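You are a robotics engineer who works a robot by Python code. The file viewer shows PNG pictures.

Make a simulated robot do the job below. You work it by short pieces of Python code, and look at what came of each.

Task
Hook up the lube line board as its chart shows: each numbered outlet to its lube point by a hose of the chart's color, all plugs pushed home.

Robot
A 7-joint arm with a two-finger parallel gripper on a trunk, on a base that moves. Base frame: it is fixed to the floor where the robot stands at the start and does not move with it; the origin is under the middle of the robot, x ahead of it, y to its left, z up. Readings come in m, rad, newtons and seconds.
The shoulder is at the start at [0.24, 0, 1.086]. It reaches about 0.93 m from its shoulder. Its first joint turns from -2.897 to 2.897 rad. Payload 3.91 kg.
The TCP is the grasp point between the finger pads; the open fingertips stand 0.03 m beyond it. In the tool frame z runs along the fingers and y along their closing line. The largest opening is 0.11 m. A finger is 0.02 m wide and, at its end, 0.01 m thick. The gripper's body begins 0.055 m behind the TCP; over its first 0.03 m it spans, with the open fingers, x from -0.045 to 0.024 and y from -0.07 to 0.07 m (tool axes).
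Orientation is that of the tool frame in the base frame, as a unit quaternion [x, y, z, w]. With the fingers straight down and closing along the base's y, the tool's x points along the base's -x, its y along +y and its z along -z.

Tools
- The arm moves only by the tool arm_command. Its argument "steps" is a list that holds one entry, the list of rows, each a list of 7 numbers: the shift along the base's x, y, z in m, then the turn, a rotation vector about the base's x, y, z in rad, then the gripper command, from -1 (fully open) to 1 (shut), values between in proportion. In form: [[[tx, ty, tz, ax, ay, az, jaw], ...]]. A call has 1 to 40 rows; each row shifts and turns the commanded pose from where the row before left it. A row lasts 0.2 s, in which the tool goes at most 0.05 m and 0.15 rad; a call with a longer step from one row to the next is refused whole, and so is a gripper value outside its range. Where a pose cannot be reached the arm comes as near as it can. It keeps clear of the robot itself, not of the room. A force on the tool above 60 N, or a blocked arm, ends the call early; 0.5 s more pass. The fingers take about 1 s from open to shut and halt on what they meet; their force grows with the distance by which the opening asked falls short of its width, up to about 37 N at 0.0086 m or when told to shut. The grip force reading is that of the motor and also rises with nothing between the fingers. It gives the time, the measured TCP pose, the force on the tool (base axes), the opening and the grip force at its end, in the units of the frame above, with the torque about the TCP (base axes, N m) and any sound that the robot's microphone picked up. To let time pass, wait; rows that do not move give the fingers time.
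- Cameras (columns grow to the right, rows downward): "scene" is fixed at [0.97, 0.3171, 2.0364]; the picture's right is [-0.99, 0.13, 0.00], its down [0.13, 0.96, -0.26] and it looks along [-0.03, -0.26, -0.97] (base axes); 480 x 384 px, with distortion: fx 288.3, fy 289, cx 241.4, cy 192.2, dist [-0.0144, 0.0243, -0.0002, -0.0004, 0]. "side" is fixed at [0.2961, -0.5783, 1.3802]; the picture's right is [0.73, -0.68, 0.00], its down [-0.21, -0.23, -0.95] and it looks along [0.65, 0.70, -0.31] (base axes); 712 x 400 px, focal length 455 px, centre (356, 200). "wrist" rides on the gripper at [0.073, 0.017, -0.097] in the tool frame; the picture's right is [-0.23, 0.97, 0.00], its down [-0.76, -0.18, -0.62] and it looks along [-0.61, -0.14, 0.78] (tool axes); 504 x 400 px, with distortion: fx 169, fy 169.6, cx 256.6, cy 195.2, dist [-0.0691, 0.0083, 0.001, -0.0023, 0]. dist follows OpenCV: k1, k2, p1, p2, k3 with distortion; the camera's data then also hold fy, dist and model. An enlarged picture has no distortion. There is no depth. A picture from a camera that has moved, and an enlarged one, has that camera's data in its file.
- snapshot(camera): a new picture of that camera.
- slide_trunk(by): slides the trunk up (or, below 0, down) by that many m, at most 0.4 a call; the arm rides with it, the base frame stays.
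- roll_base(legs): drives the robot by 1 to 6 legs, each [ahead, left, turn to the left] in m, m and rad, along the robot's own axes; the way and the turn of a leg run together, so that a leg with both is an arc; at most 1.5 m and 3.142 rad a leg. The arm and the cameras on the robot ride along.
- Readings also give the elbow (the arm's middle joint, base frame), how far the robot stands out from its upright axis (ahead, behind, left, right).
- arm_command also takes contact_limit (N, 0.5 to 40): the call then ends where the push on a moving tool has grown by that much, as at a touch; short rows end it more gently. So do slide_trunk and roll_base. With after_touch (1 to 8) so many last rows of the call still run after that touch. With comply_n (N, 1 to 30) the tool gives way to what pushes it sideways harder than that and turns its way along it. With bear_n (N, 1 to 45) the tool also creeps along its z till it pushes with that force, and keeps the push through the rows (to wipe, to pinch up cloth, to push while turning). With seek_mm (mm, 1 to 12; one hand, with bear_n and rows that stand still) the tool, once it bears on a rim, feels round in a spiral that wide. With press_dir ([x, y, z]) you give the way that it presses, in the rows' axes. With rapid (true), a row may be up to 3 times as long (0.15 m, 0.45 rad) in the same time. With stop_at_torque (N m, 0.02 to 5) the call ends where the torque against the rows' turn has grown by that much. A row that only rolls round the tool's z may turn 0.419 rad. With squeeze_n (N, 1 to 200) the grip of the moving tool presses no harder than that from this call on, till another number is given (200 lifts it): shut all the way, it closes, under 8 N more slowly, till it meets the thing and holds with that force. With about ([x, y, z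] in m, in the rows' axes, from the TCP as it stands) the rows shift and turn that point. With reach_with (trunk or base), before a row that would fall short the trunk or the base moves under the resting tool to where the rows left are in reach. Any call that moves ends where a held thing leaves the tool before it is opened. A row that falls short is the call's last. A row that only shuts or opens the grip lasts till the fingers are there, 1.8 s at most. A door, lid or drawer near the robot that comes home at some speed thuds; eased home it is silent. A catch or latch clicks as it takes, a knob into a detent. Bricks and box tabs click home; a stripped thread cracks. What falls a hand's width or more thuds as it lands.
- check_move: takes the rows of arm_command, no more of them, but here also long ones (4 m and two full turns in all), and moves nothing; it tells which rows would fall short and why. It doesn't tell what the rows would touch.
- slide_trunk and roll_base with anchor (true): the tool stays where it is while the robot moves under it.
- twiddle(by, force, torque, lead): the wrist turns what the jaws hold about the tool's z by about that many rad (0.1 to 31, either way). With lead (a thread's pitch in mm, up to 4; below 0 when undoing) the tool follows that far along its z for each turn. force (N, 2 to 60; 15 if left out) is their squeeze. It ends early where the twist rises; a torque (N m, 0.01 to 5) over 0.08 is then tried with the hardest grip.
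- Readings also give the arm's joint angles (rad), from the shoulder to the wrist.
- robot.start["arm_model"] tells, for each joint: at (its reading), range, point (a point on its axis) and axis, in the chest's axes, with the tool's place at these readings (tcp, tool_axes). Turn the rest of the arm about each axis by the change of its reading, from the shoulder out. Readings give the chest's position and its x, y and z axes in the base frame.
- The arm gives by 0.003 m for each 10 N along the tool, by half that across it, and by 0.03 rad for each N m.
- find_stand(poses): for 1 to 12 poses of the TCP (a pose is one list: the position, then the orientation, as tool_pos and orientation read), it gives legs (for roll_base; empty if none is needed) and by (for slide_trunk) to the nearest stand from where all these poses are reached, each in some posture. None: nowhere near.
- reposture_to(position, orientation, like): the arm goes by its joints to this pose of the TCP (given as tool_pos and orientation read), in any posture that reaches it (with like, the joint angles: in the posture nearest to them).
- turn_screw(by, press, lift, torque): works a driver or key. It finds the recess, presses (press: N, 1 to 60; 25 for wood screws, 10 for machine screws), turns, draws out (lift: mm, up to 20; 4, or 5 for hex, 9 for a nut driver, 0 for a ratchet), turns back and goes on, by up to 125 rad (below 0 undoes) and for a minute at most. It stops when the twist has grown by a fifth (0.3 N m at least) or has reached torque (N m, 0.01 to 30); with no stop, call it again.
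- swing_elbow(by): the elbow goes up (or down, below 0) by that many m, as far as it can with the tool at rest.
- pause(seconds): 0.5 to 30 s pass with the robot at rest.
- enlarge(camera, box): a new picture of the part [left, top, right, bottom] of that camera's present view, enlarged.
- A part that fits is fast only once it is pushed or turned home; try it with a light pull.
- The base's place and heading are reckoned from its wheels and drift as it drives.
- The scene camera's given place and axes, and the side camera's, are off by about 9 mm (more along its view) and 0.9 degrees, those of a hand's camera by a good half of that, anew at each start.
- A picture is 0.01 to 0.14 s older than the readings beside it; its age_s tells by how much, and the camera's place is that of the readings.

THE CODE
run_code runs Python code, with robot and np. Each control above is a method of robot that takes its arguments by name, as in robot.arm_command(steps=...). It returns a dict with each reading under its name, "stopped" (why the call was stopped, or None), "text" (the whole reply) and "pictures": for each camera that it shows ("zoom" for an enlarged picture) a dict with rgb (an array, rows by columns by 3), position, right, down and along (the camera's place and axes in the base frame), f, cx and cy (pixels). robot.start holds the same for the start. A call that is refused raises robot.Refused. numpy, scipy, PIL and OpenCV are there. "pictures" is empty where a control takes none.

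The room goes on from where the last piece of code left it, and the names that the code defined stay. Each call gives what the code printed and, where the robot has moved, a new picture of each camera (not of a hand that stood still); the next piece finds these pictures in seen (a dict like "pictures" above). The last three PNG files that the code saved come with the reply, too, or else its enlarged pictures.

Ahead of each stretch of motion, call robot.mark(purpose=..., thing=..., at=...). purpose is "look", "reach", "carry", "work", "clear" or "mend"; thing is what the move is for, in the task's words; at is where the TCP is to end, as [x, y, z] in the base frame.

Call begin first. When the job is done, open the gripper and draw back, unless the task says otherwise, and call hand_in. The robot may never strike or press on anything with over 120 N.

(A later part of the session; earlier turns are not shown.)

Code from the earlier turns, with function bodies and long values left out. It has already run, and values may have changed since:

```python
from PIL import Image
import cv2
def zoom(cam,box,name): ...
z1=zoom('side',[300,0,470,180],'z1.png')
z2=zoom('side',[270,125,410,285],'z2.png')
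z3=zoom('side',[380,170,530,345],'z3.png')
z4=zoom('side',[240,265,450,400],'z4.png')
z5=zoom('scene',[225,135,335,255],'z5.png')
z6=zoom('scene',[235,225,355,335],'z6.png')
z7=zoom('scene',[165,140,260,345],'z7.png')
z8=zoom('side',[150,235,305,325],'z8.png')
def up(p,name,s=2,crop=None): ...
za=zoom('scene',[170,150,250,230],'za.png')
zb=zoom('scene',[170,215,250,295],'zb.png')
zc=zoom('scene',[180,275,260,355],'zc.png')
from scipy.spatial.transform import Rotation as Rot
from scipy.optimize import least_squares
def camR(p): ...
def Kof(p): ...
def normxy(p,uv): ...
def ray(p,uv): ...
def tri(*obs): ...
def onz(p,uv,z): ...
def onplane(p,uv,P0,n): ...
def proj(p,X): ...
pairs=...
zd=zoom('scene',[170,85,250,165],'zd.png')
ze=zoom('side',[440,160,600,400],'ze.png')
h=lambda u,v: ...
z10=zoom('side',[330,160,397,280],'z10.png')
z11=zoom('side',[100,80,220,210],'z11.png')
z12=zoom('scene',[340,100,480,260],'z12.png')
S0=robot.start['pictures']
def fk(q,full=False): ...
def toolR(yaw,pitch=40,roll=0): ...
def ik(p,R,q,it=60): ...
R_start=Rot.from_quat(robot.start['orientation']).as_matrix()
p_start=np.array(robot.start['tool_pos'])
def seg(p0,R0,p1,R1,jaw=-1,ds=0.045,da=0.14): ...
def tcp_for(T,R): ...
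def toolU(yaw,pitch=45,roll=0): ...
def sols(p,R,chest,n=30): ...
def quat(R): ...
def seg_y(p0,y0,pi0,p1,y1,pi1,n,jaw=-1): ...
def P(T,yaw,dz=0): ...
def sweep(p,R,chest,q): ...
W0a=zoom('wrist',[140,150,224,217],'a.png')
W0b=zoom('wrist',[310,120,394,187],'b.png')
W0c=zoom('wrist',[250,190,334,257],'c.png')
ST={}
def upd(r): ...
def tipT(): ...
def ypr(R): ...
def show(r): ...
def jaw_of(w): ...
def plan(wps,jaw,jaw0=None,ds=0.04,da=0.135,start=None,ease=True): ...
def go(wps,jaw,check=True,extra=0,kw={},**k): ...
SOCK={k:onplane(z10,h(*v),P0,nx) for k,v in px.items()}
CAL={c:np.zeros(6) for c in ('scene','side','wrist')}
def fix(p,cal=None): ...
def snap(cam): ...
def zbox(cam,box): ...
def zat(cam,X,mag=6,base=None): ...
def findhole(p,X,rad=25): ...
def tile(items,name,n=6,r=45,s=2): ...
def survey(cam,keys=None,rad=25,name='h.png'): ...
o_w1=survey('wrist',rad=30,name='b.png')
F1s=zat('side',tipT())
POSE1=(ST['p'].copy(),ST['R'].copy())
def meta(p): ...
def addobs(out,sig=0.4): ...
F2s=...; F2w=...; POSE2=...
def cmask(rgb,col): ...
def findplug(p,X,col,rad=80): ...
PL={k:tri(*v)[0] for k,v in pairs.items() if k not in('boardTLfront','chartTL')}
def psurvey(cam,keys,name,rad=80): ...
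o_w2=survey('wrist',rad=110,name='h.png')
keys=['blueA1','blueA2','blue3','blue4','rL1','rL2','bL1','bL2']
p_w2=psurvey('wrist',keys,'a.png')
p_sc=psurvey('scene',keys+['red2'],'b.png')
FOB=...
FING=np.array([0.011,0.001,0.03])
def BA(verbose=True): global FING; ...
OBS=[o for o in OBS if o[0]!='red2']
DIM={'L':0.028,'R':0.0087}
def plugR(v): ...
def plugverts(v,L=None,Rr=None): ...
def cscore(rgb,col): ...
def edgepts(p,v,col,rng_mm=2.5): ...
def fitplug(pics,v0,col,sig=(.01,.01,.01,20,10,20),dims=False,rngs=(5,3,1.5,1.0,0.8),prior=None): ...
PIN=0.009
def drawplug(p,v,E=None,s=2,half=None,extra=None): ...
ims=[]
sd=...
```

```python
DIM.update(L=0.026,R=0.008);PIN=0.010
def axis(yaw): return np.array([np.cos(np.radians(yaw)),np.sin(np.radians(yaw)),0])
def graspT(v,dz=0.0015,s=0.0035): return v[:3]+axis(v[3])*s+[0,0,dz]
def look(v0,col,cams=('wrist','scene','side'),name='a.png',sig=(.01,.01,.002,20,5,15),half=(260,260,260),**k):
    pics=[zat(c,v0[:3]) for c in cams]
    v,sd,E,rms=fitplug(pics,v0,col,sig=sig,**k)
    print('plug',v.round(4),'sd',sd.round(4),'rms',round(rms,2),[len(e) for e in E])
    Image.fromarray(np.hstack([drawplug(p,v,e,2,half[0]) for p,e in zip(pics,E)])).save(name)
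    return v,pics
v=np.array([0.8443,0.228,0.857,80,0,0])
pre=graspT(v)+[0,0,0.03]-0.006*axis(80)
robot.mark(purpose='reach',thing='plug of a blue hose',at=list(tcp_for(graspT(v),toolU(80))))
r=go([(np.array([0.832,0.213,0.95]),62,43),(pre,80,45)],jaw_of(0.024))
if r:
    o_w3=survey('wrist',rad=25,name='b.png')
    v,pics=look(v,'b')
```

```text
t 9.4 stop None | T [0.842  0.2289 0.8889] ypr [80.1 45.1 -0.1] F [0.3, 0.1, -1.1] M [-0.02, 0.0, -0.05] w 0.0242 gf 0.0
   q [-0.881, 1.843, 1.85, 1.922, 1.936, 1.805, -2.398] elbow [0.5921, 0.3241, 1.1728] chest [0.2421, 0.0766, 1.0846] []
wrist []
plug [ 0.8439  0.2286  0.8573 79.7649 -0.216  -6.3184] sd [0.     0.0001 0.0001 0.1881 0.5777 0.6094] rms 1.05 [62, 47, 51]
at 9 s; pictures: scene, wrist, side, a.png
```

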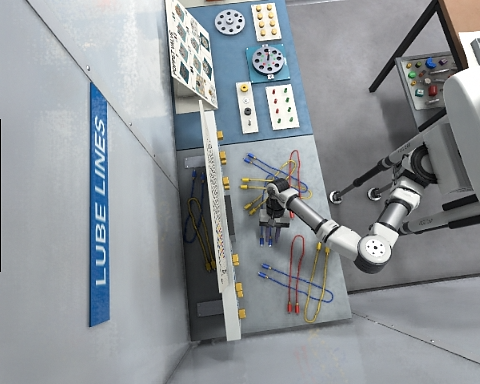

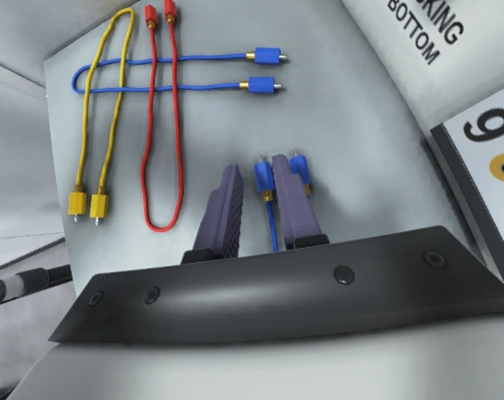

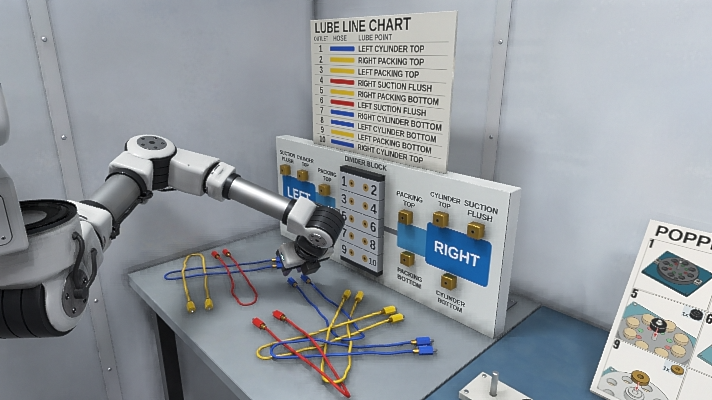

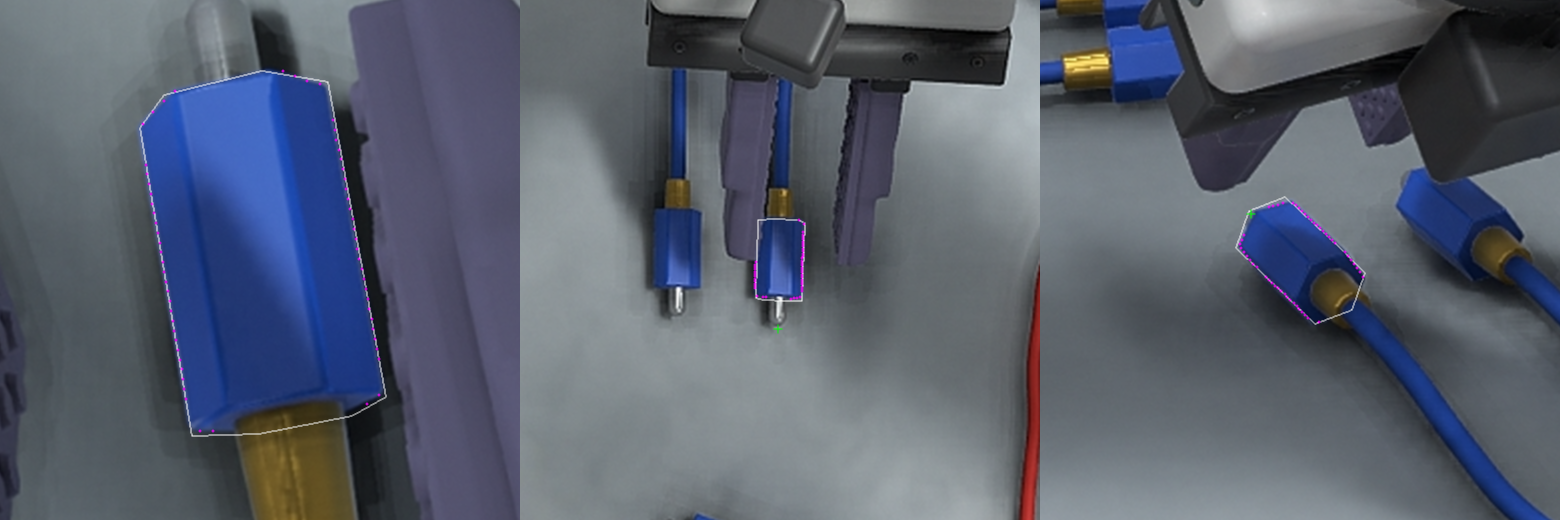

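```python
YAW={'blue3':80,'blue4':81,'bL1':-30.5,'bL2':-27.5,'rL1':80,'rL2':80,'blueA1':-38,'blueA2':-38}
def centre_obs(cam,k):
    X=PL[k].copy();X[2]=0.857;p=zat(cam,X)
    v,sd,E,rms=fitplug([p],np.r_[X,YAW[k],0,0],k[0],sig=(.01,.01,.0003,5,0.5,3))
    return p,v,E[0],rms
ims=[]
for cam,ks in (('scene',['bL1','bL2','rL1','rL2','blueA1','blueA2','blue4']),('side',['rL1','rL2','blue3','blue4','blueA1','blueA2']),('wrist',['blue3','bL1','bL2'])):
    for k in ks:
        p,vv,E,rms=centre_obs(cam,k);print(cam,k,vv.round(4),round(rms,2),len(E))
        if rms<1.2 and len(E)>20:
            if cam!='wrist': OBS=[o for o in OBS if not(o[0]==k and o[1]['cam']==cam)]
            OBS.append((k,meta(p),proj(fix(p),vv[:3])[0],0.8))
OBS=[o for o in OBS if not(o[0].startswith('blueA') and o[1]['cam']=='wrist')]
sd=BA();print(PL['blue3'],SOCK['RCB'],sd['RCB'],PL['bL1'],PL['blueA1'])
```

```text
scene bL1 [  0.8942   0.3509   0.857  -30.8518  -0.0345   8.728 ] 0.25 64
scene bL2 [  0.876    0.3204   0.857  -27.9749   0.0014   3.3931] 0.27 64
scene rL1 [ 0.7799  0.4919  0.857  83.0133 -0.0197  0.8591] 0.33 64
scene rL2 [ 0.8075  0.4837  0.857  80.908  -0.0361  0.2824] 0.28 66
scene blueA1 [  0.8917  -0.1316   0.857  -35.1671  -0.0039  -4.2285] 0.32 62
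scene blueA2 [  0.8735  -0.1526   0.857  -38.6416   0.0054  -4.1892] 0.28 62
scene blue4 [ 0.8779  0.2204  0.857  81.6441 -0.0189 -4.9688] 0.27 62
side rL1 [ 0.7799  0.4914  0.857  81.5909 -3.2747 -2.2258] 0.41 50
side rL2 [ 0.8077  0.4834  0.857  79.5933 -3.508  -3.2882] 0.41 52
side blue3 [ 0.8441  0.2282  0.8569 78.113  -1.0746 -3.9006] 0.48 50
side blue4 [ 0.8779  0.2214  0.857  79.9171 -0.3302 -8.265 ] 0.88 45
side blueA1 [  0.8917  -0.1298   0.8569 -34.9709  -0.1457   0.7507] 0.75 40
side blueA2 [  0.8737  -0.1507   0.8569 -38.7586   0.0471   1.4108] 0.8 44
wrist blue3 [ 0.8438  0.2293  0.8551 80.129  -0.5179 -2.1322] 0.54 63
wrist bL1 [  0.8941   0.3534   0.8543 -30.3922  -0.103   -1.4769] 1.03 71
wrist bL2 [  0.8756   0.3214   0.8558 -27.6435   0.0607  -2.6397] 1.05 68
scene [-0.005  -0.0006  0.001  -0.0055 -0.0006 -0.0122] sd [0.0047 0.0052 0.0043 0.0045 0.004  0.0042]
side [-0.0005 -0.0047 -0.0063 -0.0052  0.0047 -0.0044] sd [0.0027 0.0021 0.0024 0.0019 0.0026 0.0019]
wrist [-0.0014 -0.0032  0.0144 -0.0063  0.0054  0.0075] sd [0.0003 0.0005 0.001  0.0015 0.0014 0.0024]
fing [0.0099 0.0015 0.029 ] [0.0002 0.0004 0.0007] plane [ 0.9806 -0.0094] [0.0007 0.003 ] rms 0.21378014045762625 fing res [ 1.3 -0.5  1.1 -1.2  0.8 -0.3  0.9  0.1 -4.5  0.6 -3.1  0.4  0.3 -0.4 -0.1 -0.3 -1.   0.5]
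bad []
view shifts mm [[-0.1  0.1 -0.1 -0.1 -0.3  0.1]
 [-0.3  0.2  0.3 -0.5 -0.3 -0.5]
 [ 0.1  0.  -0.2  0.1  0.2  0.4]]
[0.844  0.2285 0.8571] [ 0.983  -0.1092  0.94  ] [0.0012 0.001  0.0012] [0.8937 0.3512 0.8568] [ 0.8914 -0.1301  0.8576]
at 9 s; pictures: 211_zoom.png, 213_zoom.png, 215_zoom.png
```

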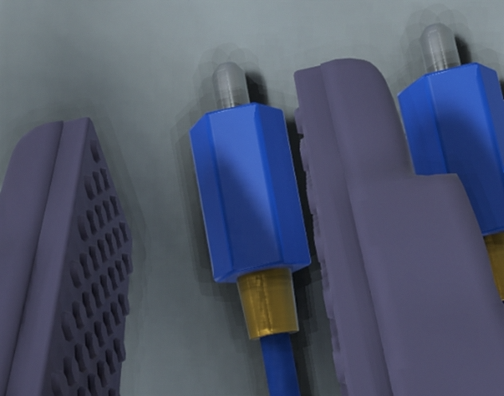

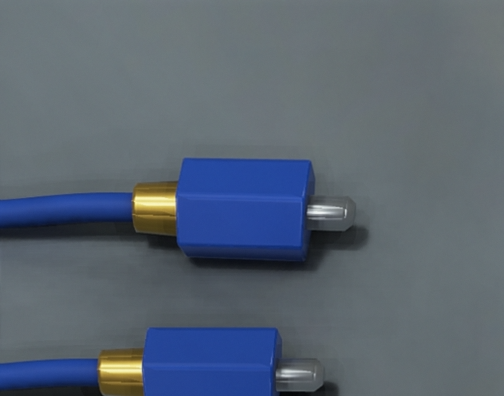

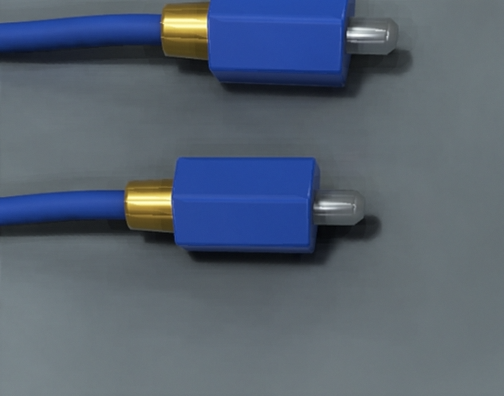

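```python
v=np.array([0.844,0.2286,0.857,80,0,0])
tg=graspT(v);print(tg)
r=go([(tg,80,45)],jaw_of(0.024),ds=0.012,kw=dict(contact_limit=5))
print(r['text'])
if r['stopped'] is None and np.linalg.norm(tipT()-tg)<0.003:
    r=upd(robot.arm_command(steps=[[[0,0,0,0,0,0,1.0]]]));show(r)
    vh,pics=look(v,'b',cams=('wrist','scene'),sig=(.005,.005,.003,10,5,30))
```

```text
[0.8446 0.232  0.8585]
t 11.1 stop None | T [0.8451 0.2315 0.8585] ypr [80.  45.1 -0.2] F [0.3, -0.2, -0.1] M [0.0, 0.0, -0.01] w 0.0242 gf 0.0
   q [-0.864, 1.799, 1.901, 1.899, 1.984, 1.775, -2.414] elbow [0.5963, 0.3236, 1.1556] chest [0.2421, 0.0766, 1.0846] []
time: 11.1
tool_pos: [0.8413, 0.2106, 0.8797]
orientation: [0.707, 0.594, 0.295, -0.245]
contact_force: [0.3, -0.2, -0.1]
moment: [0.0, 0.0, -0.01]
width: 0.0242
grip_force: 0.0
joint angles: [-0.864, 1.799, 1.901, 1.899, 1.984, 1.775, -2.414]
elbow: [0.5963, 0.3236, 1.1556]
joints allow a turn about the tool's z of: [5.411, -0.698]
trunk travel left (down, up): [-0.601, 0.081]
robot x, y, heading: [0.1031, 0.0789, 0.004]
stands out: [0.79, 0.34, 0.34, 0.34]
chest position: [0.2421, 0.0766, 1.0846]
chest axes: [[1.0, 0.0034, 0.0], [-0.0034, 1.0, 0.0], [0.0, 0.0, 1.0]]
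t 11.8 stop None | T [0.8452 0.2315 0.8585] ypr [80.  45.1 -0.2] F [-0.7, -0.5, 0.2] M [-0.03, -0.01, 0.0] w 0.0146 gf 37.4
   q [-0.864, 1.799, 1.901, 1.899, 1.984, 1.775, -2.414] elbow [0.5963, 0.3236, 1.1556] chest [0.2421, 0.0766, 1.0846] []
plug [ 0.845   0.2277  0.8557 78.4194 -2.02    0.8951] sd [0.0001 0.0002 0.0004 0.4564 1.2299 1.3229] rms 1.9 [34, 13]
at 12 s; pictures: scene, wrist, side, a.png
```

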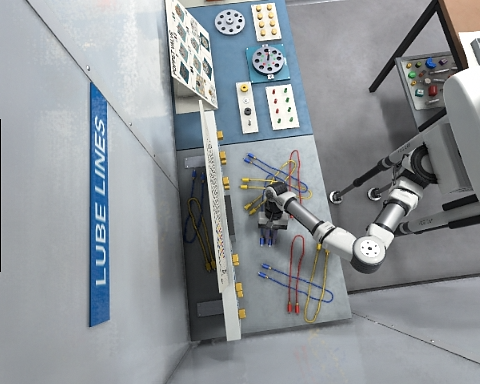

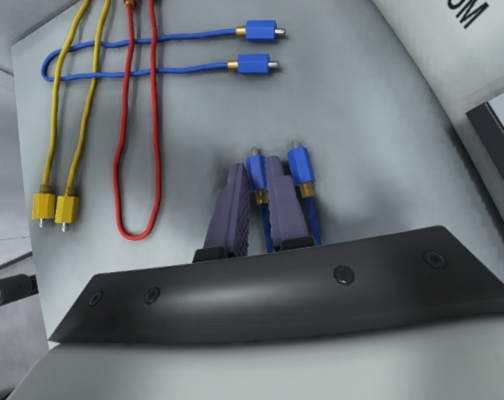

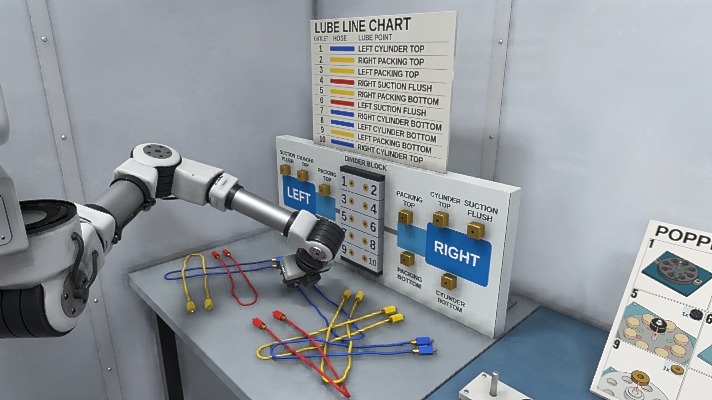

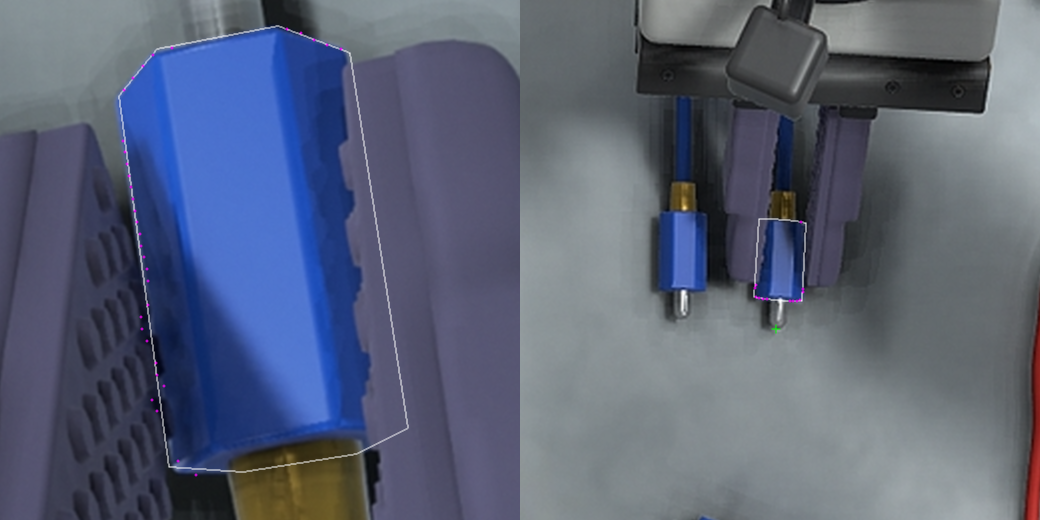

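```python
HBOX=[216,130,300,197]
def handpic(): return zbox('wrist',HBOX)
def to_tool(v): return ST['R'].T@(v[:3]-ST['p']),ST['R'].T@plugR(v)
def from_tool(hp):
    R=ST['R']@hp[1];e=Rot.from_matrix(R).as_euler('ZYX',degrees=True);return np.r_[ST['p']+ST['R']@hp[0],e[0],-e[1],e[2]]
ref=handpic()
vh,sd,E,rms=fitplug([ref],np.r_[0.8448,0.2285,0.857,80,0,0],'b',sig=(.005,.005,.0001,0.5,0.2,5),rngs=(1.5,1,.6));print(vh,rms)
HP=to_tool(vh);print(HP[0])
YB=0.5
def preT(k,gap=0.012):
    # fingertip-centre position that puts the pin tip `gap` before the hole
    R=toolU(YB);tip=HP[0]+HP[1][:,0]*(DIM['L']/2+PIN)
    return SOCK[k]-axis(YB)*gap-R@tip+0.03*R[:,2]
pt=preT('RCB');print(pt)
robot.mark(purpose='carry',thing='blue hose plug to RIGHT CYLINDER BOTTOM',at=list(tcp_for(pt,toolU(YB))))
r=go([(np.array([0.846,0.218,0.91]),76,45),(np.array([0.885,0.10,0.96]),35,45),(np.array([0.92,-0.07,0.95]),2,45),(pt,YB,45)],1.0,ds=0.03,da=0.11)
if r:
    now=handpic();vv=from_tool(HP);print(vv)
    Image.fromarray(np.hstack([drawplug(ref,vh),drawplug(now,vv,extra=[SOCK['RCB']])])).save('a.png')
    up(zat('side',SOCK['RCB']),'b.png')
```

```text
[ 0.8451  0.2272  0.857  77.6255 -0.0415  1.1506] 1.864376087357307
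[-0.0041  0.0006  0.0281]
[ 0.9522 -0.1079  0.9417]
t 15.5 stop None | T [ 0.9518 -0.1091  0.9405] ypr [ 0.5 44.8  0. ] F [-0.6, 0.6, -0.2] M [0.02, -0.05, -0.04] w 0.0145 gf 37.4
   q [-0.529, 1.812, 1.691, 1.881, 2.171, 1.264, -1.527] elbow [0.6632, 0.2235, 1.1676] chest [0.2444, 0.077, 1.0856] []
[ 0.9476 -0.1098  0.939  -1.8392 -0.3829  1.4051]
at 15 s; pictures: scene, wrist, side, b.png
```

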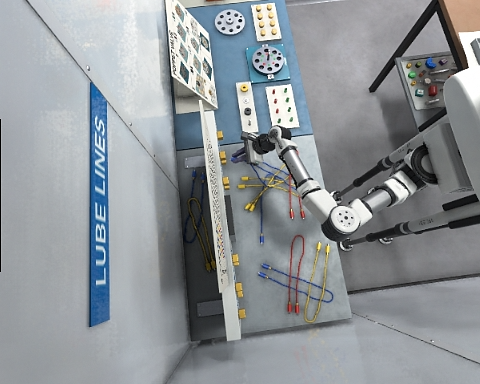

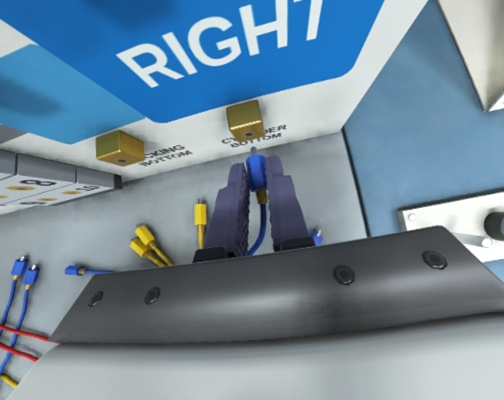

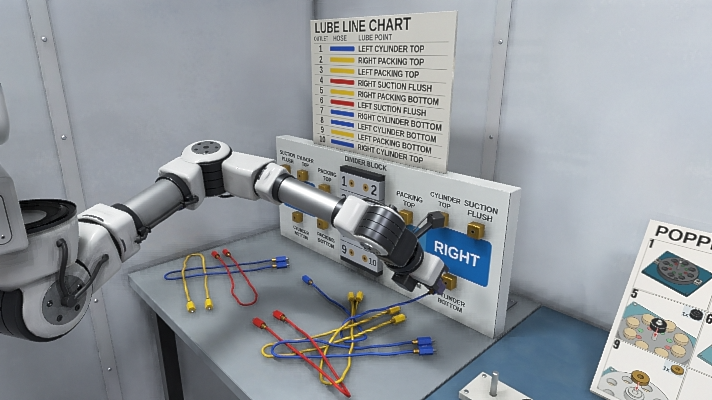

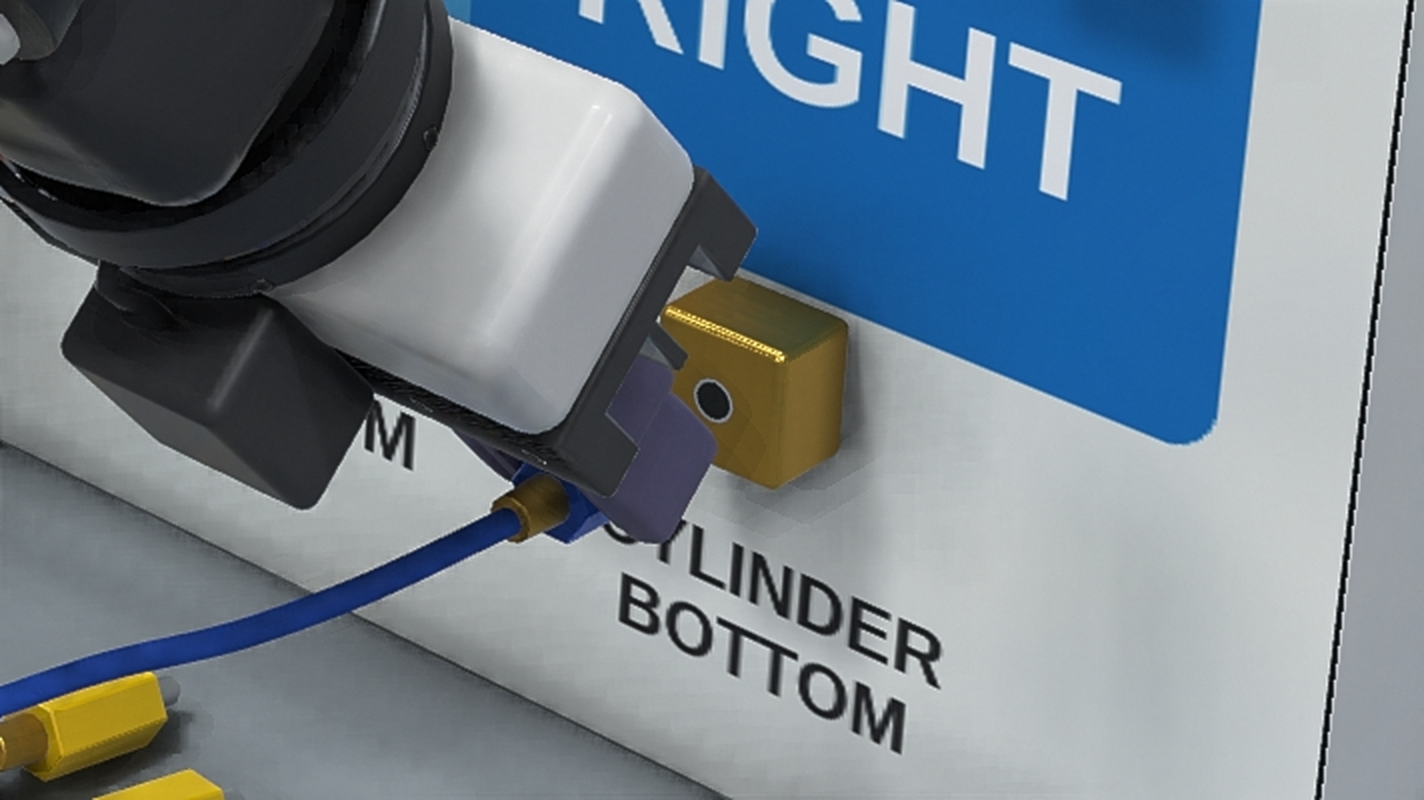

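```python
HBOX2=[212,112,296,179]
n2=zbox('wrist',HBOX2)
Image.fromarray(np.hstack([drawplug(ref,vh)[:,200:800],drawplug(now,vv,extra=[SOCK['RCB']])[:,200:800]])).save('a.png')
Image.fromarray(drawplug(n2,vv,extra=[SOCK['RCB']])).save('b.png')
Image.fromarray(drawplug(zat('side',SOCK['RCB']),vv,extra=[SOCK['RCB']])).save('c.png')
```

```text
at 15 s; pictures: a.png, b.png, c.png
```

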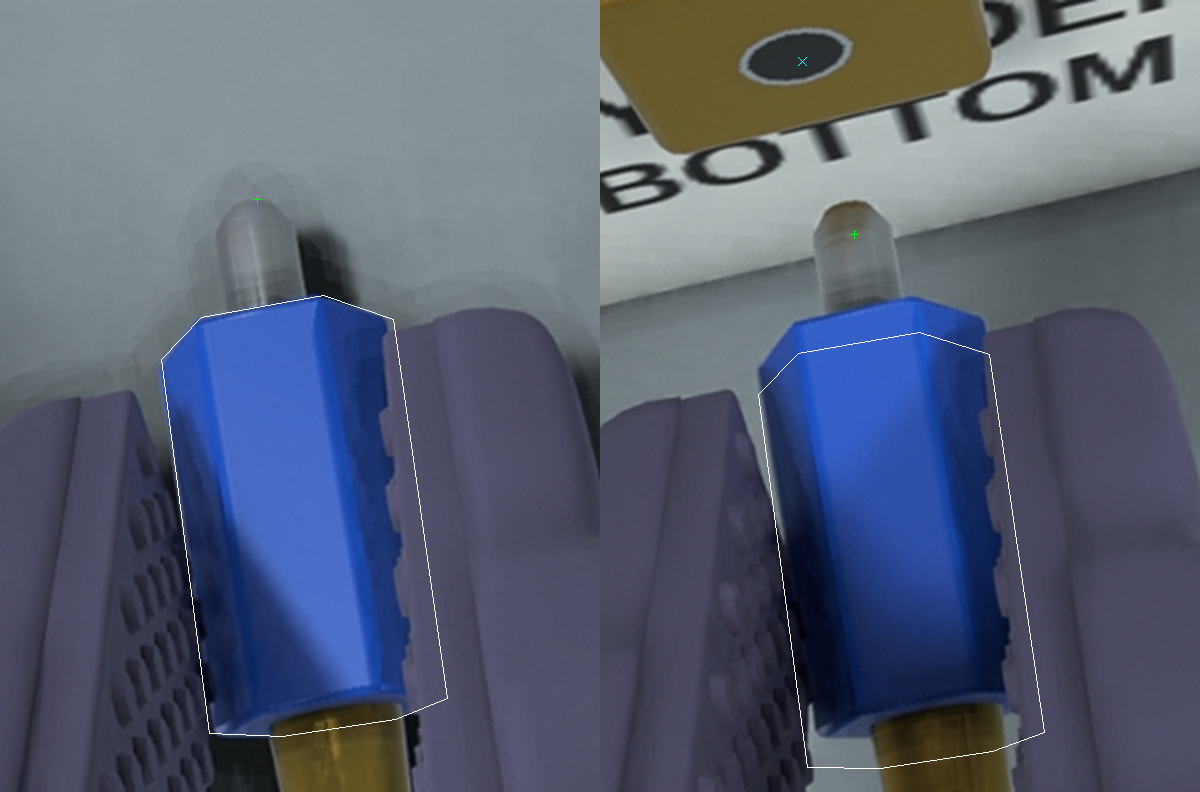

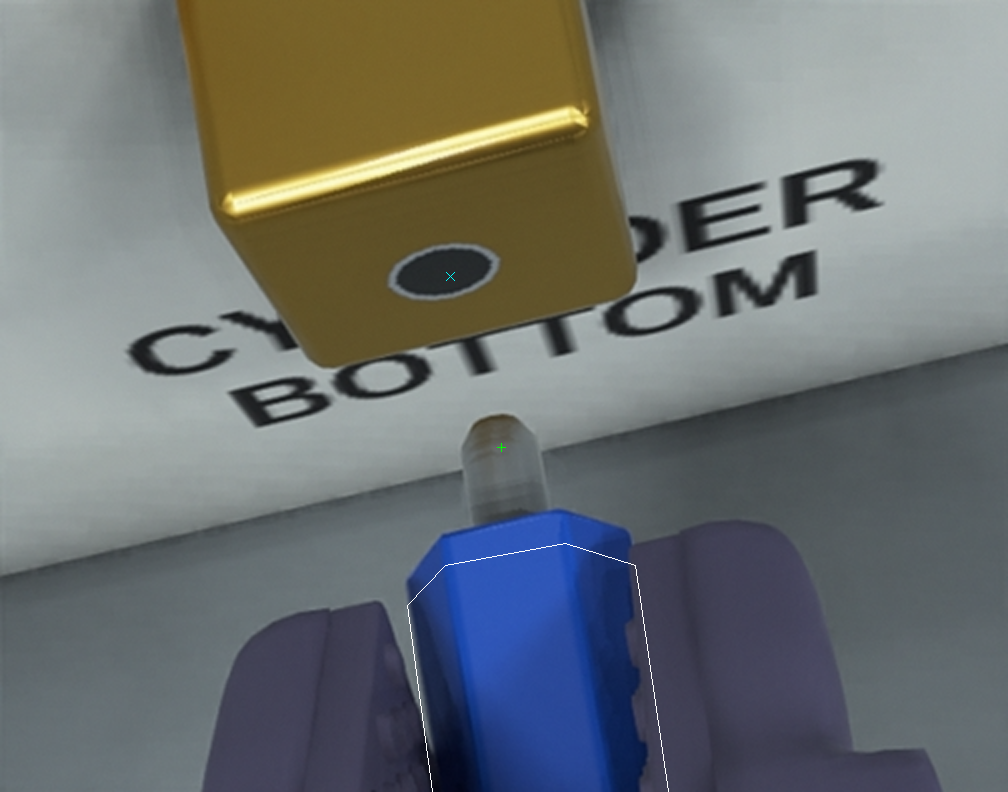

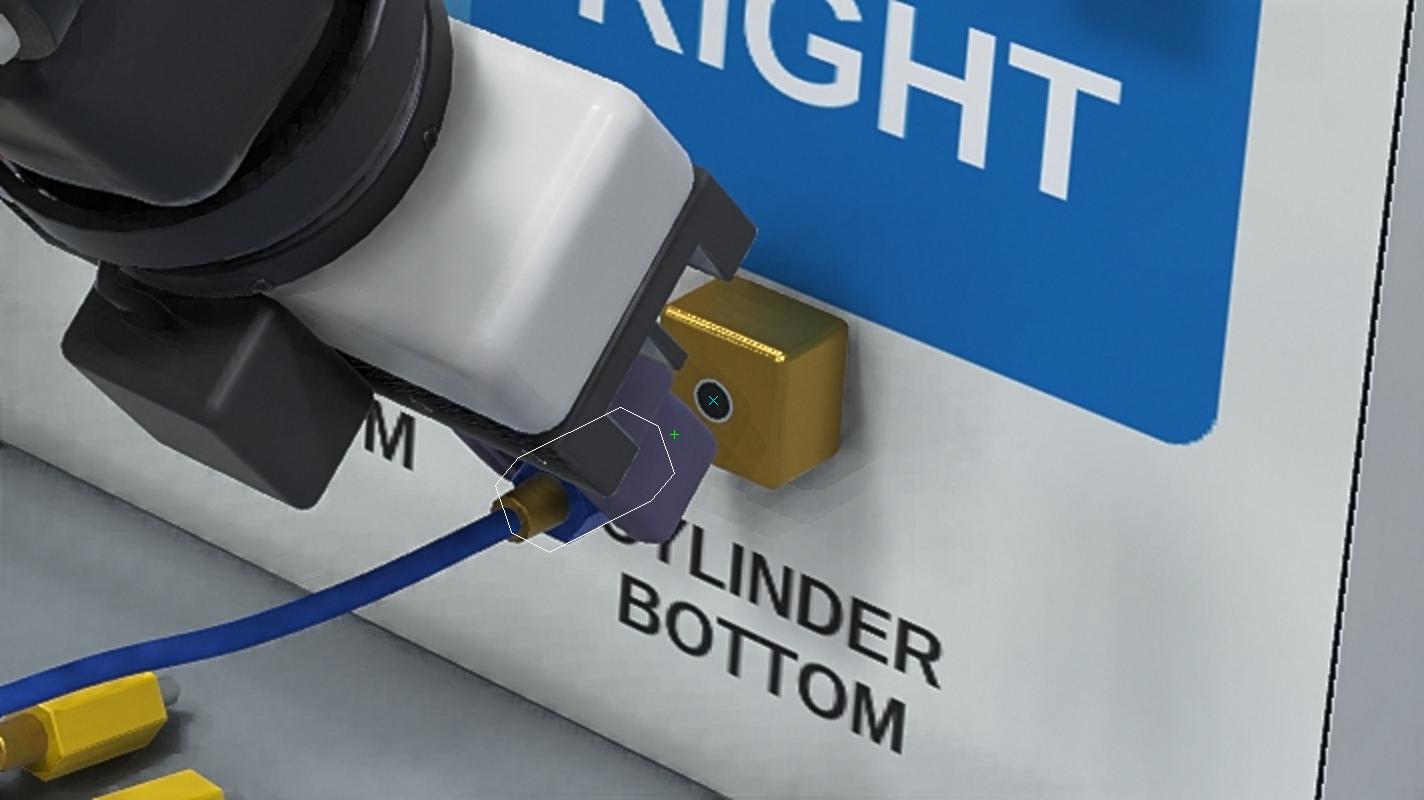

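```python
w0=S0['wrist'];CT_R=R_start.T@camR(w0);CT_p=R_start.T@(w0['position']-p_start)
print(CT_p,CT_R)
for nm,p,(tp,tR) in (('F2',F2w,POSE2),('now',now,(ST['p'],ST['R'])),('n2',n2,(ST['p'],ST['R'])),('call',ST['r']['pictures']['wrist'],(ST['p'],ST['R']))):
    print(nm,tR.T@(p['position']-tp),Rot.from_matrix(CT_R.T@tR.T@camR(p)).as_rotvec(),p['position'])
r=robot.snapshot(camera='wrist');print(r['text'])
print(ref['position'])
```

```text
[ 0.0723  0.0168 -0.0977] [[-0.2285 -0.7608 -0.6075]
 [ 0.9735 -0.1786 -0.1426]
 [-0.0001 -0.624   0.7814]]
Traceback (most recent call last):
  File "code23", line 4, in <module>
    for nm,p,(tp,tR) in (('F2',F2w,POSE2),('now',now,(ST['p'],ST['R'])),('n2',n2,(ST['p'],ST['R'])),('call',ST['r']['pictures']['wrist'],(ST['p'],ST['R']))):
                                                                                                            ~~~~~~~~~~~~~~~~~~~^^^^^^^^^
KeyError: 'wrist'
at 15 s; pictures: none, as the robot has not moved
```

```python
for nm,p,(tp,tR) in (('F2',F2w,POSE2),('now',now,(ST['p'],ST['R'])),('n2',n2,(ST['p'],ST['R']))):
    print(nm,tR.T@(p['position']-tp),Rot.from_matrix(CT_R.T@tR.T@camR(p)).as_rotvec(),p['position'])
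r=robot.snapshot(camera='wrist');print(r['text'],r.keys())
print(ref['position'],ST['r']['text'])
```

```text
F2 [ 0.072   0.0182 -0.0975] [ 0.002   0.0022 -0.0009] [0.7918 0.1818 1.175 ]
now [ 0.0726  0.0182 -0.0971] [0.0009 0.0013 0.0037] [ 0.914  -0.1277  1.0819]
n2 [ 0.0726  0.0182 -0.0971] [0.0009 0.0013 0.0037] [ 0.914  -0.1277  1.0819]
taken dict_keys(['stopped', 'text', 'taken', 'pictures'])
[0.855  0.1884 0.9991] time: 15.5
tool_pos: [0.9307, -0.1093, 0.9618]
orientation: [0.925, 0.004, 0.381, -0.002]
contact_force: [-0.6, 0.6, -0.2]
moment: [0.02, -0.05, -0.04]
width: 0.0145
grip_force: 37.4
joint angles: [-0.529, 1.812, 1.691, 1.881, 2.171, 1.264, -1.527]
elbow: [0.6632, 0.2235, 1.1676]
joints allow a turn about the tool's z of: [4.712, -2.094]
trunk travel left (down, up): [-0.601, 0.081]
robot x, y, heading: [0.1031, 0.0789, 0.004]
stands out: [0.855, 0.34, 0.34, 0.34]
chest position: [0.2444, 0.077, 1.0856]
chest axes: [[1.0, 0.0034, 0.0], [-0.0034, 1.0, -0.0001], [0.0, 0.0001, 1.0]]
at 15 s; pictures: none, as the robot has not moved
```

```python
CT_p=np.array([0.0726,0.0170,-0.0974]);u_,_,vt_=np.linalg.svd(CT_R);CT_R=u_@vt_
def toolpose(p):
    u,_,vt=np.linalg.svd(camR(p));R=u@vt@CT_R.T;return np.array(p['position'])-R@CT_p,R
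def upd(r=None):
    if r is not None: ST['r']=r;ST['q']=np.array(r['joint angles']);ST['w']=r['width']
    ST['p'],ST['R']=toolpose(snap('wrist'));return r
upd()
PS={0:toolpose(S0['wrist']),1:toolpose(o_w1[0][1]),2:toolpose(F2w)}
FOB=[f[:5]+(PS[i],)+f[6:] for f,i in zip(FOB,[0,0,0,0,2,2,1,1,2])]
o=survey('wrist',['RCB','RPB','8','10','9'],name='b.png');addobs(o)
sd=BA()
def inhand(p,col,z=0.857,s=-0.0035):
    tp,tR=toolpose(p);T=tp+0.03*tR[:,2];yaw=ypr(tR)[0];c=T+axis(yaw)*s;c[2]=z
    v,sd,E,rms=fitplug([p],np.r_[c,yaw,0,0],col,sig=(.005,.005,.00005,0.2,0.1,8),rngs=(2.5,1.5,1,.6))
    hp=(tR.T@(v[:3]-tp),tR.T@plugR(v));print('in hand',(v[:3]-T)@np.c_[axis(yaw),axis(yaw+90),[0,0,1]],(v[3:]-[yaw,0,0]).round(1),'rms',round(rms,2))
    return hp,v
HP,vh=inhand(ref,'b')
vv=from_tool(HP);tip=vv[:3]+plugR(vv)[:,0]*0.023
print('T',tipT(),'plug',vv,'tip',tip,'sock',SOCK['RCB'],sd['RCB'])
Image.fromarray(drawplug(n2,vv,extra=[SOCK['RCB']])).save('a.png')
Image.fromarray(drawplug(zat('side',SOCK['RCB']),vv,extra=[SOCK['RCB']],half=250)).save('c.png')
```

```text
wrist [('RCB', [-3.4, -2.3]), ('RPB', [-5.3, -3.3]), ('8', [-7.9, -3.6]), ('10', [-5.3, -1.8])]
scene [-0.0035  0.0002  0.0038 -0.005  -0.0017 -0.0125] sd [0.0046 0.0051 0.0037 0.0044 0.0038 0.0037]
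side [ 0.     -0.0013 -0.0037 -0.0028  0.0039 -0.0059] sd [0.0018 0.0017 0.0012 0.0016 0.0018 0.0013]
wrist [-0.0012 -0.0024  0.0153 -0.0043  0.0053  0.0068] sd [0.0002 0.0005 0.0008 0.0014 0.0011 0.0014]
fing [0.0098 0.001  0.0283] [0.0002 0.0003 0.0007] plane [ 0.9801 -0.0099] [0.0005 0.0018] rms 0.2084845561717548 fing res [ 0.1 -0.1 -0.1 -0.7  0.3  0.1  0.4  0.7  0.  -0.3 -0.4 -0.1  0.4  0.2 -0.1  0.4 -0.1 -0.2]
bad []
view shifts mm [[-0.2  0.1 -0.1 -0.3 -0.6  0.5]
 [-0.1 -0.   0.4 -0.3 -0.1 -0.2]
 [ 0.1 -0.1 -0.2  0.3  0.2  0.3]
 [-0.   0.1  0.1 -0.   0.4 -0.8]]
in hand [-0.0033 -0.0002 -0.0007] [-0.8 -0.   1.3] rms 1.72
T [ 0.9521 -0.1105  0.9403] plug [ 0.9488 -0.1107  0.9397 -0.5015 -0.3075  1.4553] tip [ 0.9718 -0.1109  0.9396] sock [ 0.9826 -0.1088  0.9397] [0.0007 0.0004 0.001 ]
at 15 s; pictures: b.png, a.png, c.png
```

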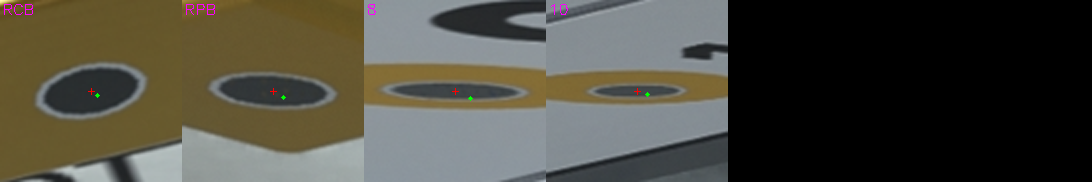

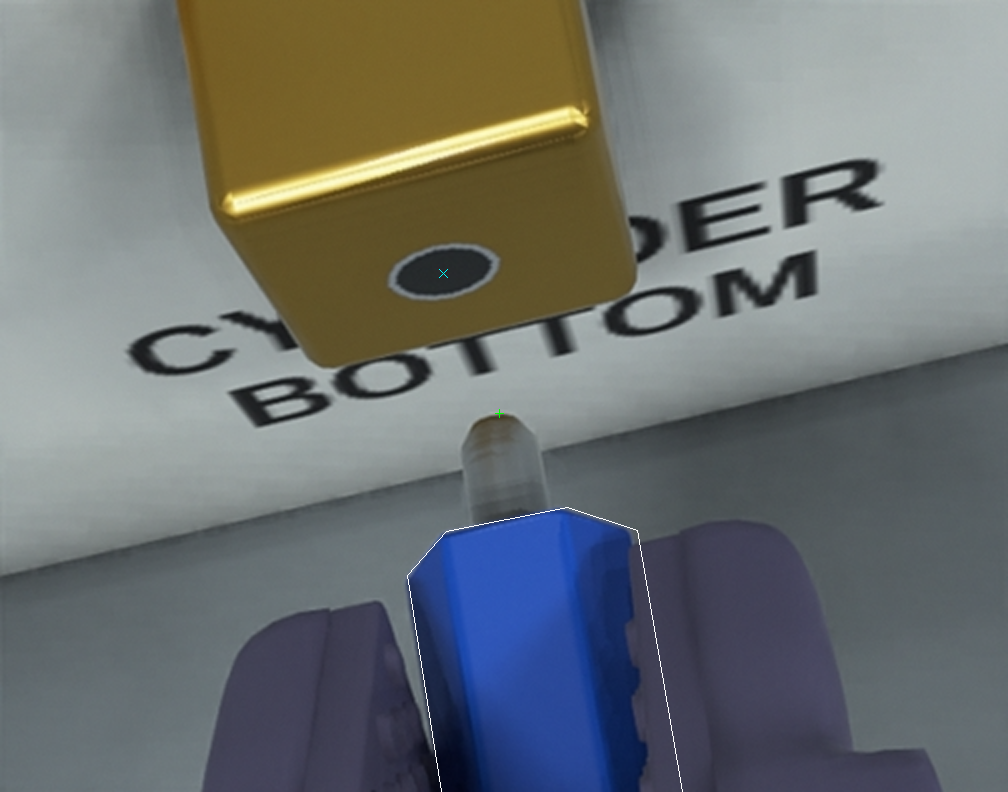

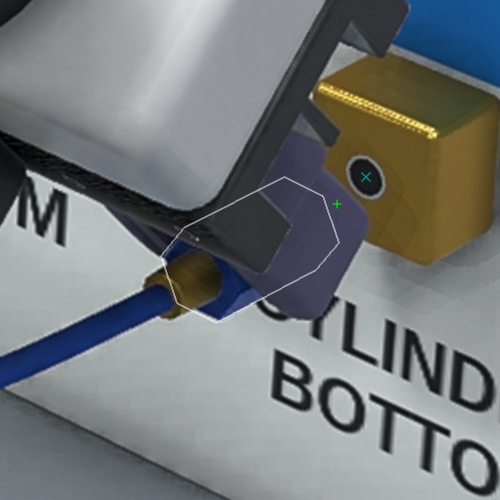

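```python
def tipnow():
    vv=from_tool(HP);return vv[:3]+plugR(vv)[:,0]*(DIM['L']/2+PIN)
def lin(ds,jaw,**kw):
    rows=[[float(d[0]),float(d[1]),float(d[2]),0,0,0,jaw] for d in ds]
    r=upd(robot.arm_command(steps=[rows],**kw));show(r)
    for l in r['text'].split('\n'):
        if any(w in l for w in('sound','click','heard','stop','felt','thud')): print('   >>',l)
    return r
a=axis(YB)
robot.mark(purpose='work',thing='push blue hose plug home in RIGHT CYLINDER BOTTOM',at=list(ST['p']+SOCK['RCB']+a*PIN-tipnow()))
d=SOCK['RCB']-tipnow()
r=lin([d-a*0.005,a*0.004,a*0.003,a*0.003],1.0,contact_limit=6)
print(tipnow()-SOCK['RCB'])
Image.fromarray(drawplug(handpic(),from_tool(HP),extra=[SOCK['RCB']])).save('a.png')
```

```text
t 16.7 stop None | T [ 0.9666 -0.1077  0.9397] ypr [ 0.5 44.6  0. ] F [-4.8, 1.0, 0.4] M [0.03, 0.15, 0.02] w 0.0145 gf 37.1
   q [-0.518, 1.805, 1.693, 1.829, 2.161, 1.244, -1.491] elbow [0.6669, 0.2204, 1.1657] chest [0.244, 0.077, 1.0857] []
[ 0.0037  0.0007 -0.0008]
at 17 s; pictures: scene, wrist, side, a.png
```

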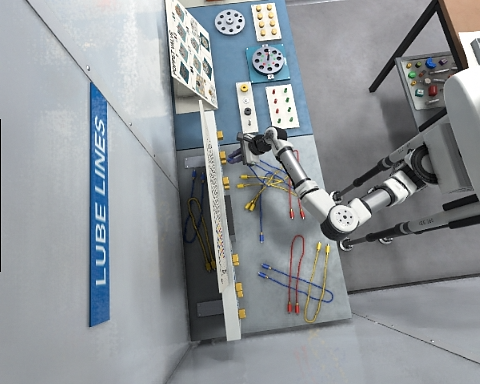

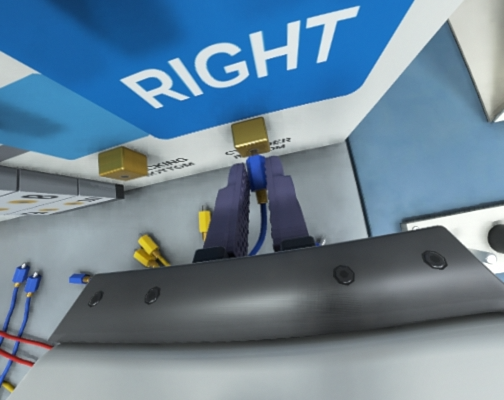

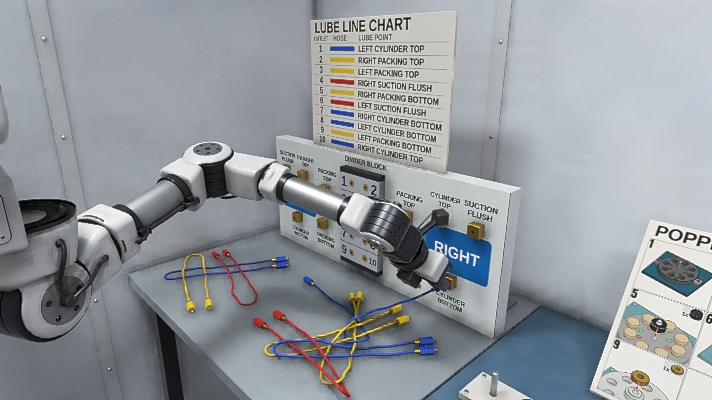

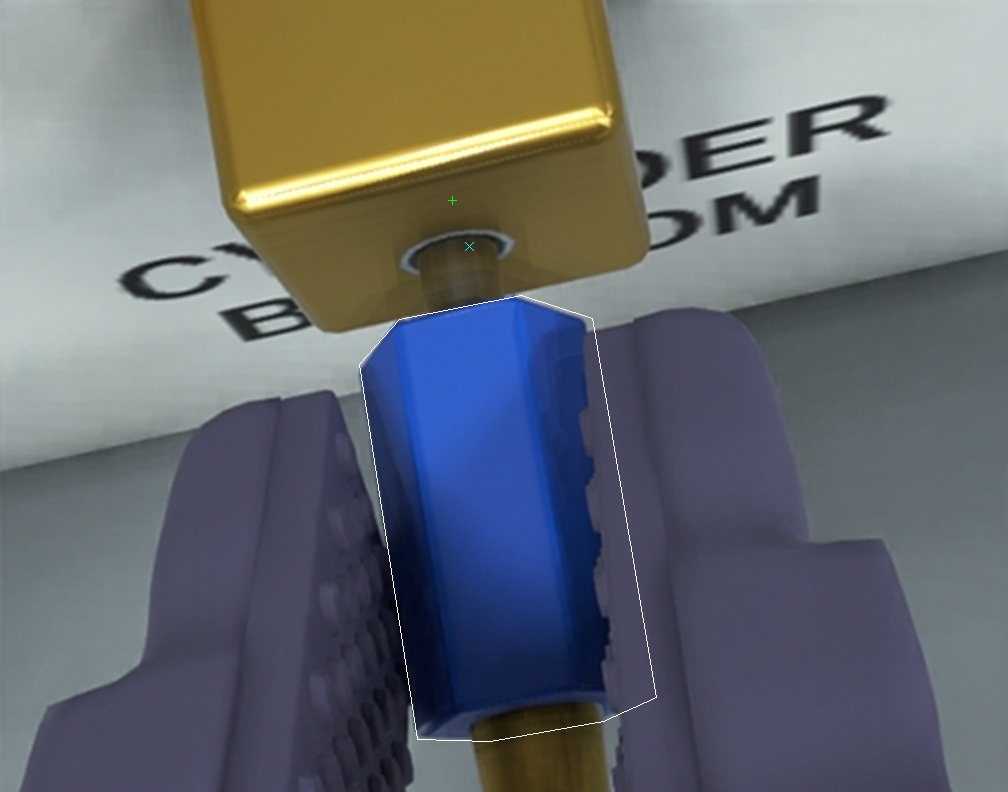

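```python
r=lin([a*0.003,a*0.003,a*0.002,a*0.002,a*0.001],1.0,contact_limit=20)
print(r['text']);print(tipnow()-SOCK['RCB'])
Image.fromarray(drawplug(handpic(),from_tool(HP),extra=[SOCK['RCB']])).save('a.png')
```

```text
t 17.9 stop None | T [ 0.9737 -0.1085  0.9404] ypr [ 0.5 44.   0. ] F [-17.8, 3.6, -1.0] M [0.06, 0.38, 0.11] w 0.0145 gf 37.1
   q [-0.508, 1.799, 1.695, 1.798, 2.147, 1.237, -1.464] elbow [0.6671, 0.2179, 1.1639] chest [0.2421, 0.0765, 1.0851] [('heard', 'snap')]
   >> heard: snap
time: 17.9
tool_pos: [0.952, -0.1079, 0.9643]
orientation: [0.927, 0.004, 0.375, -0.002]
contact_force: [-17.8, 3.6, -1.0]
moment: [0.06, 0.38, 0.11]
width: 0.0145
grip_force: 37.1
joint angles: [-0.508, 1.799, 1.695, 1.798, 2.147, 1.237, -1.464]
elbow: [0.6671, 0.2179, 1.1639]
joints allow a turn about the tool's z of: [4.538, -2.094]
trunk travel left (down, up): [-0.601, 0.081]
robot x, y, heading: [0.103, 0.0789, 0.004]
stands out: [0.876, 0.34, 0.34, 0.34]
chest position: [0.2421, 0.0765, 1.0851]
chest axes: [[1.0, 0.0034, 0.0013], [-0.0034, 1.0, -0.0002], [-0.0013, 0.0002, 1.0]]
heard: snap
[ 0.0109 -0.     -0.0004]
at 18 s; pictures: scene, wrist, side, a.png
```

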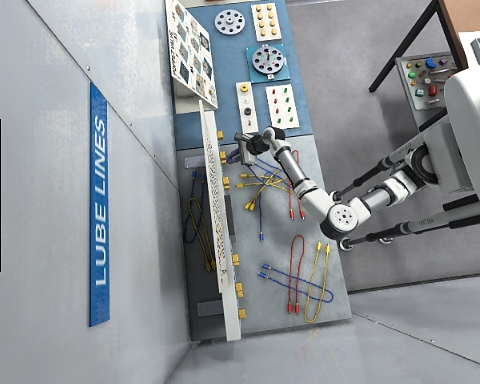

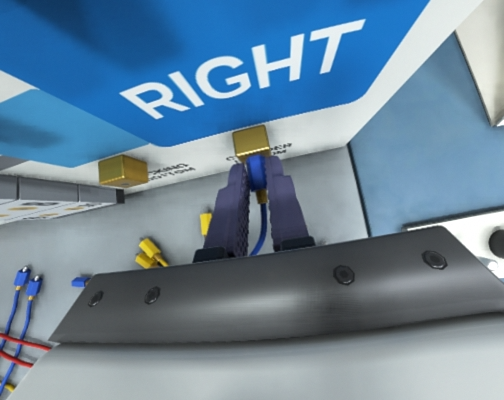

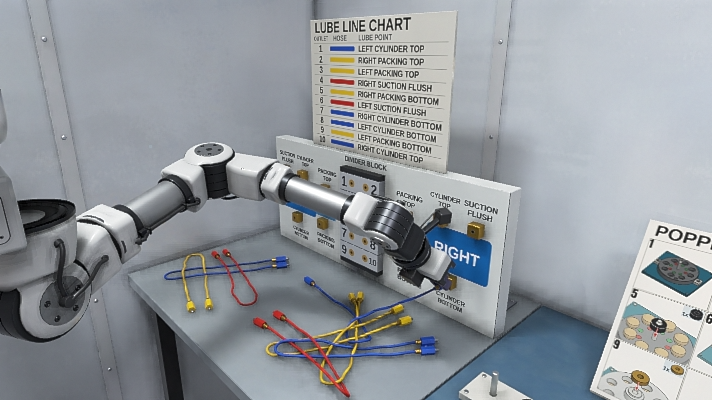

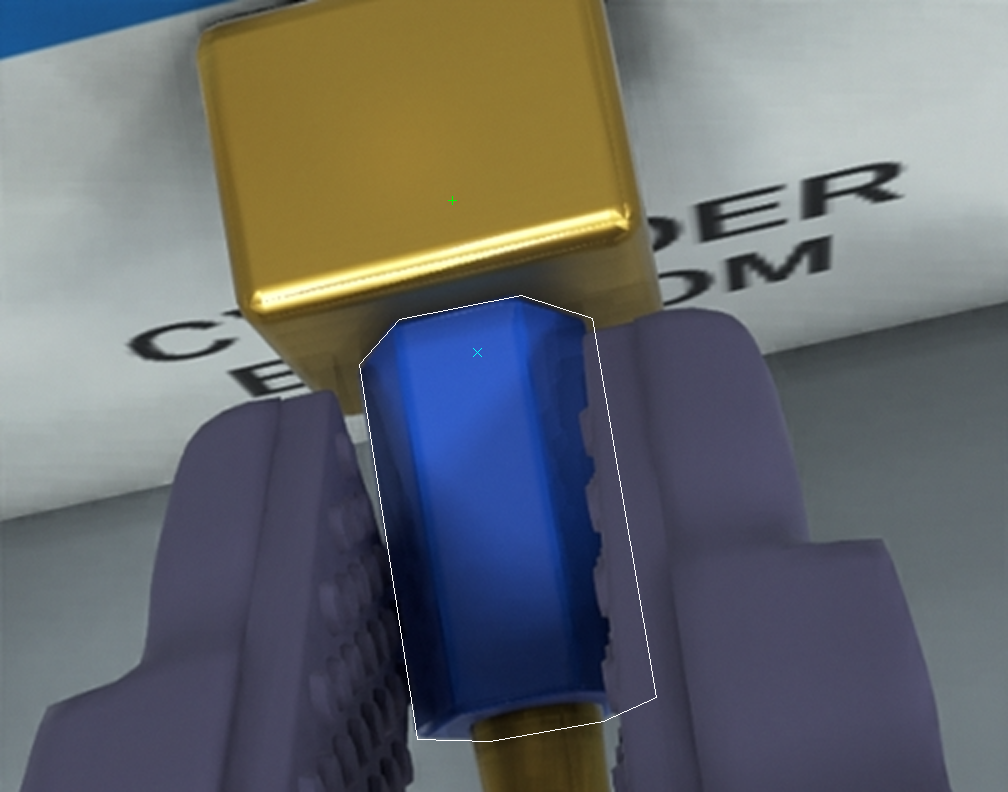

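```python
r=lin([-a*0.003,-a*0.0022,a*0,a*0],1.0)
print(tipnow()-SOCK['RCB'])
up(zat('scene',np.array([0.85,0.05,0.86]),2.6),'a.png',2.2)
```

```text
t 18.8 stop None | T [ 0.972  -0.1087  0.9408] ypr [ 0.3 44.7 -0.2] F [-2.5, -2.3, -0.7] M [-0.03, 0.07, -0.04] w 0.0145 gf 36.7
   q [-0.515, 1.799, 1.695, 1.81, 2.162, 1.234, -1.475] elbow [0.6685, 0.2198, 1.1633] chest [0.2433, 0.0777, 1.0848] []
[ 0.0092 -0.0003  0.0003]
at 19 s; pictures: scene, wrist, side, a.png
```

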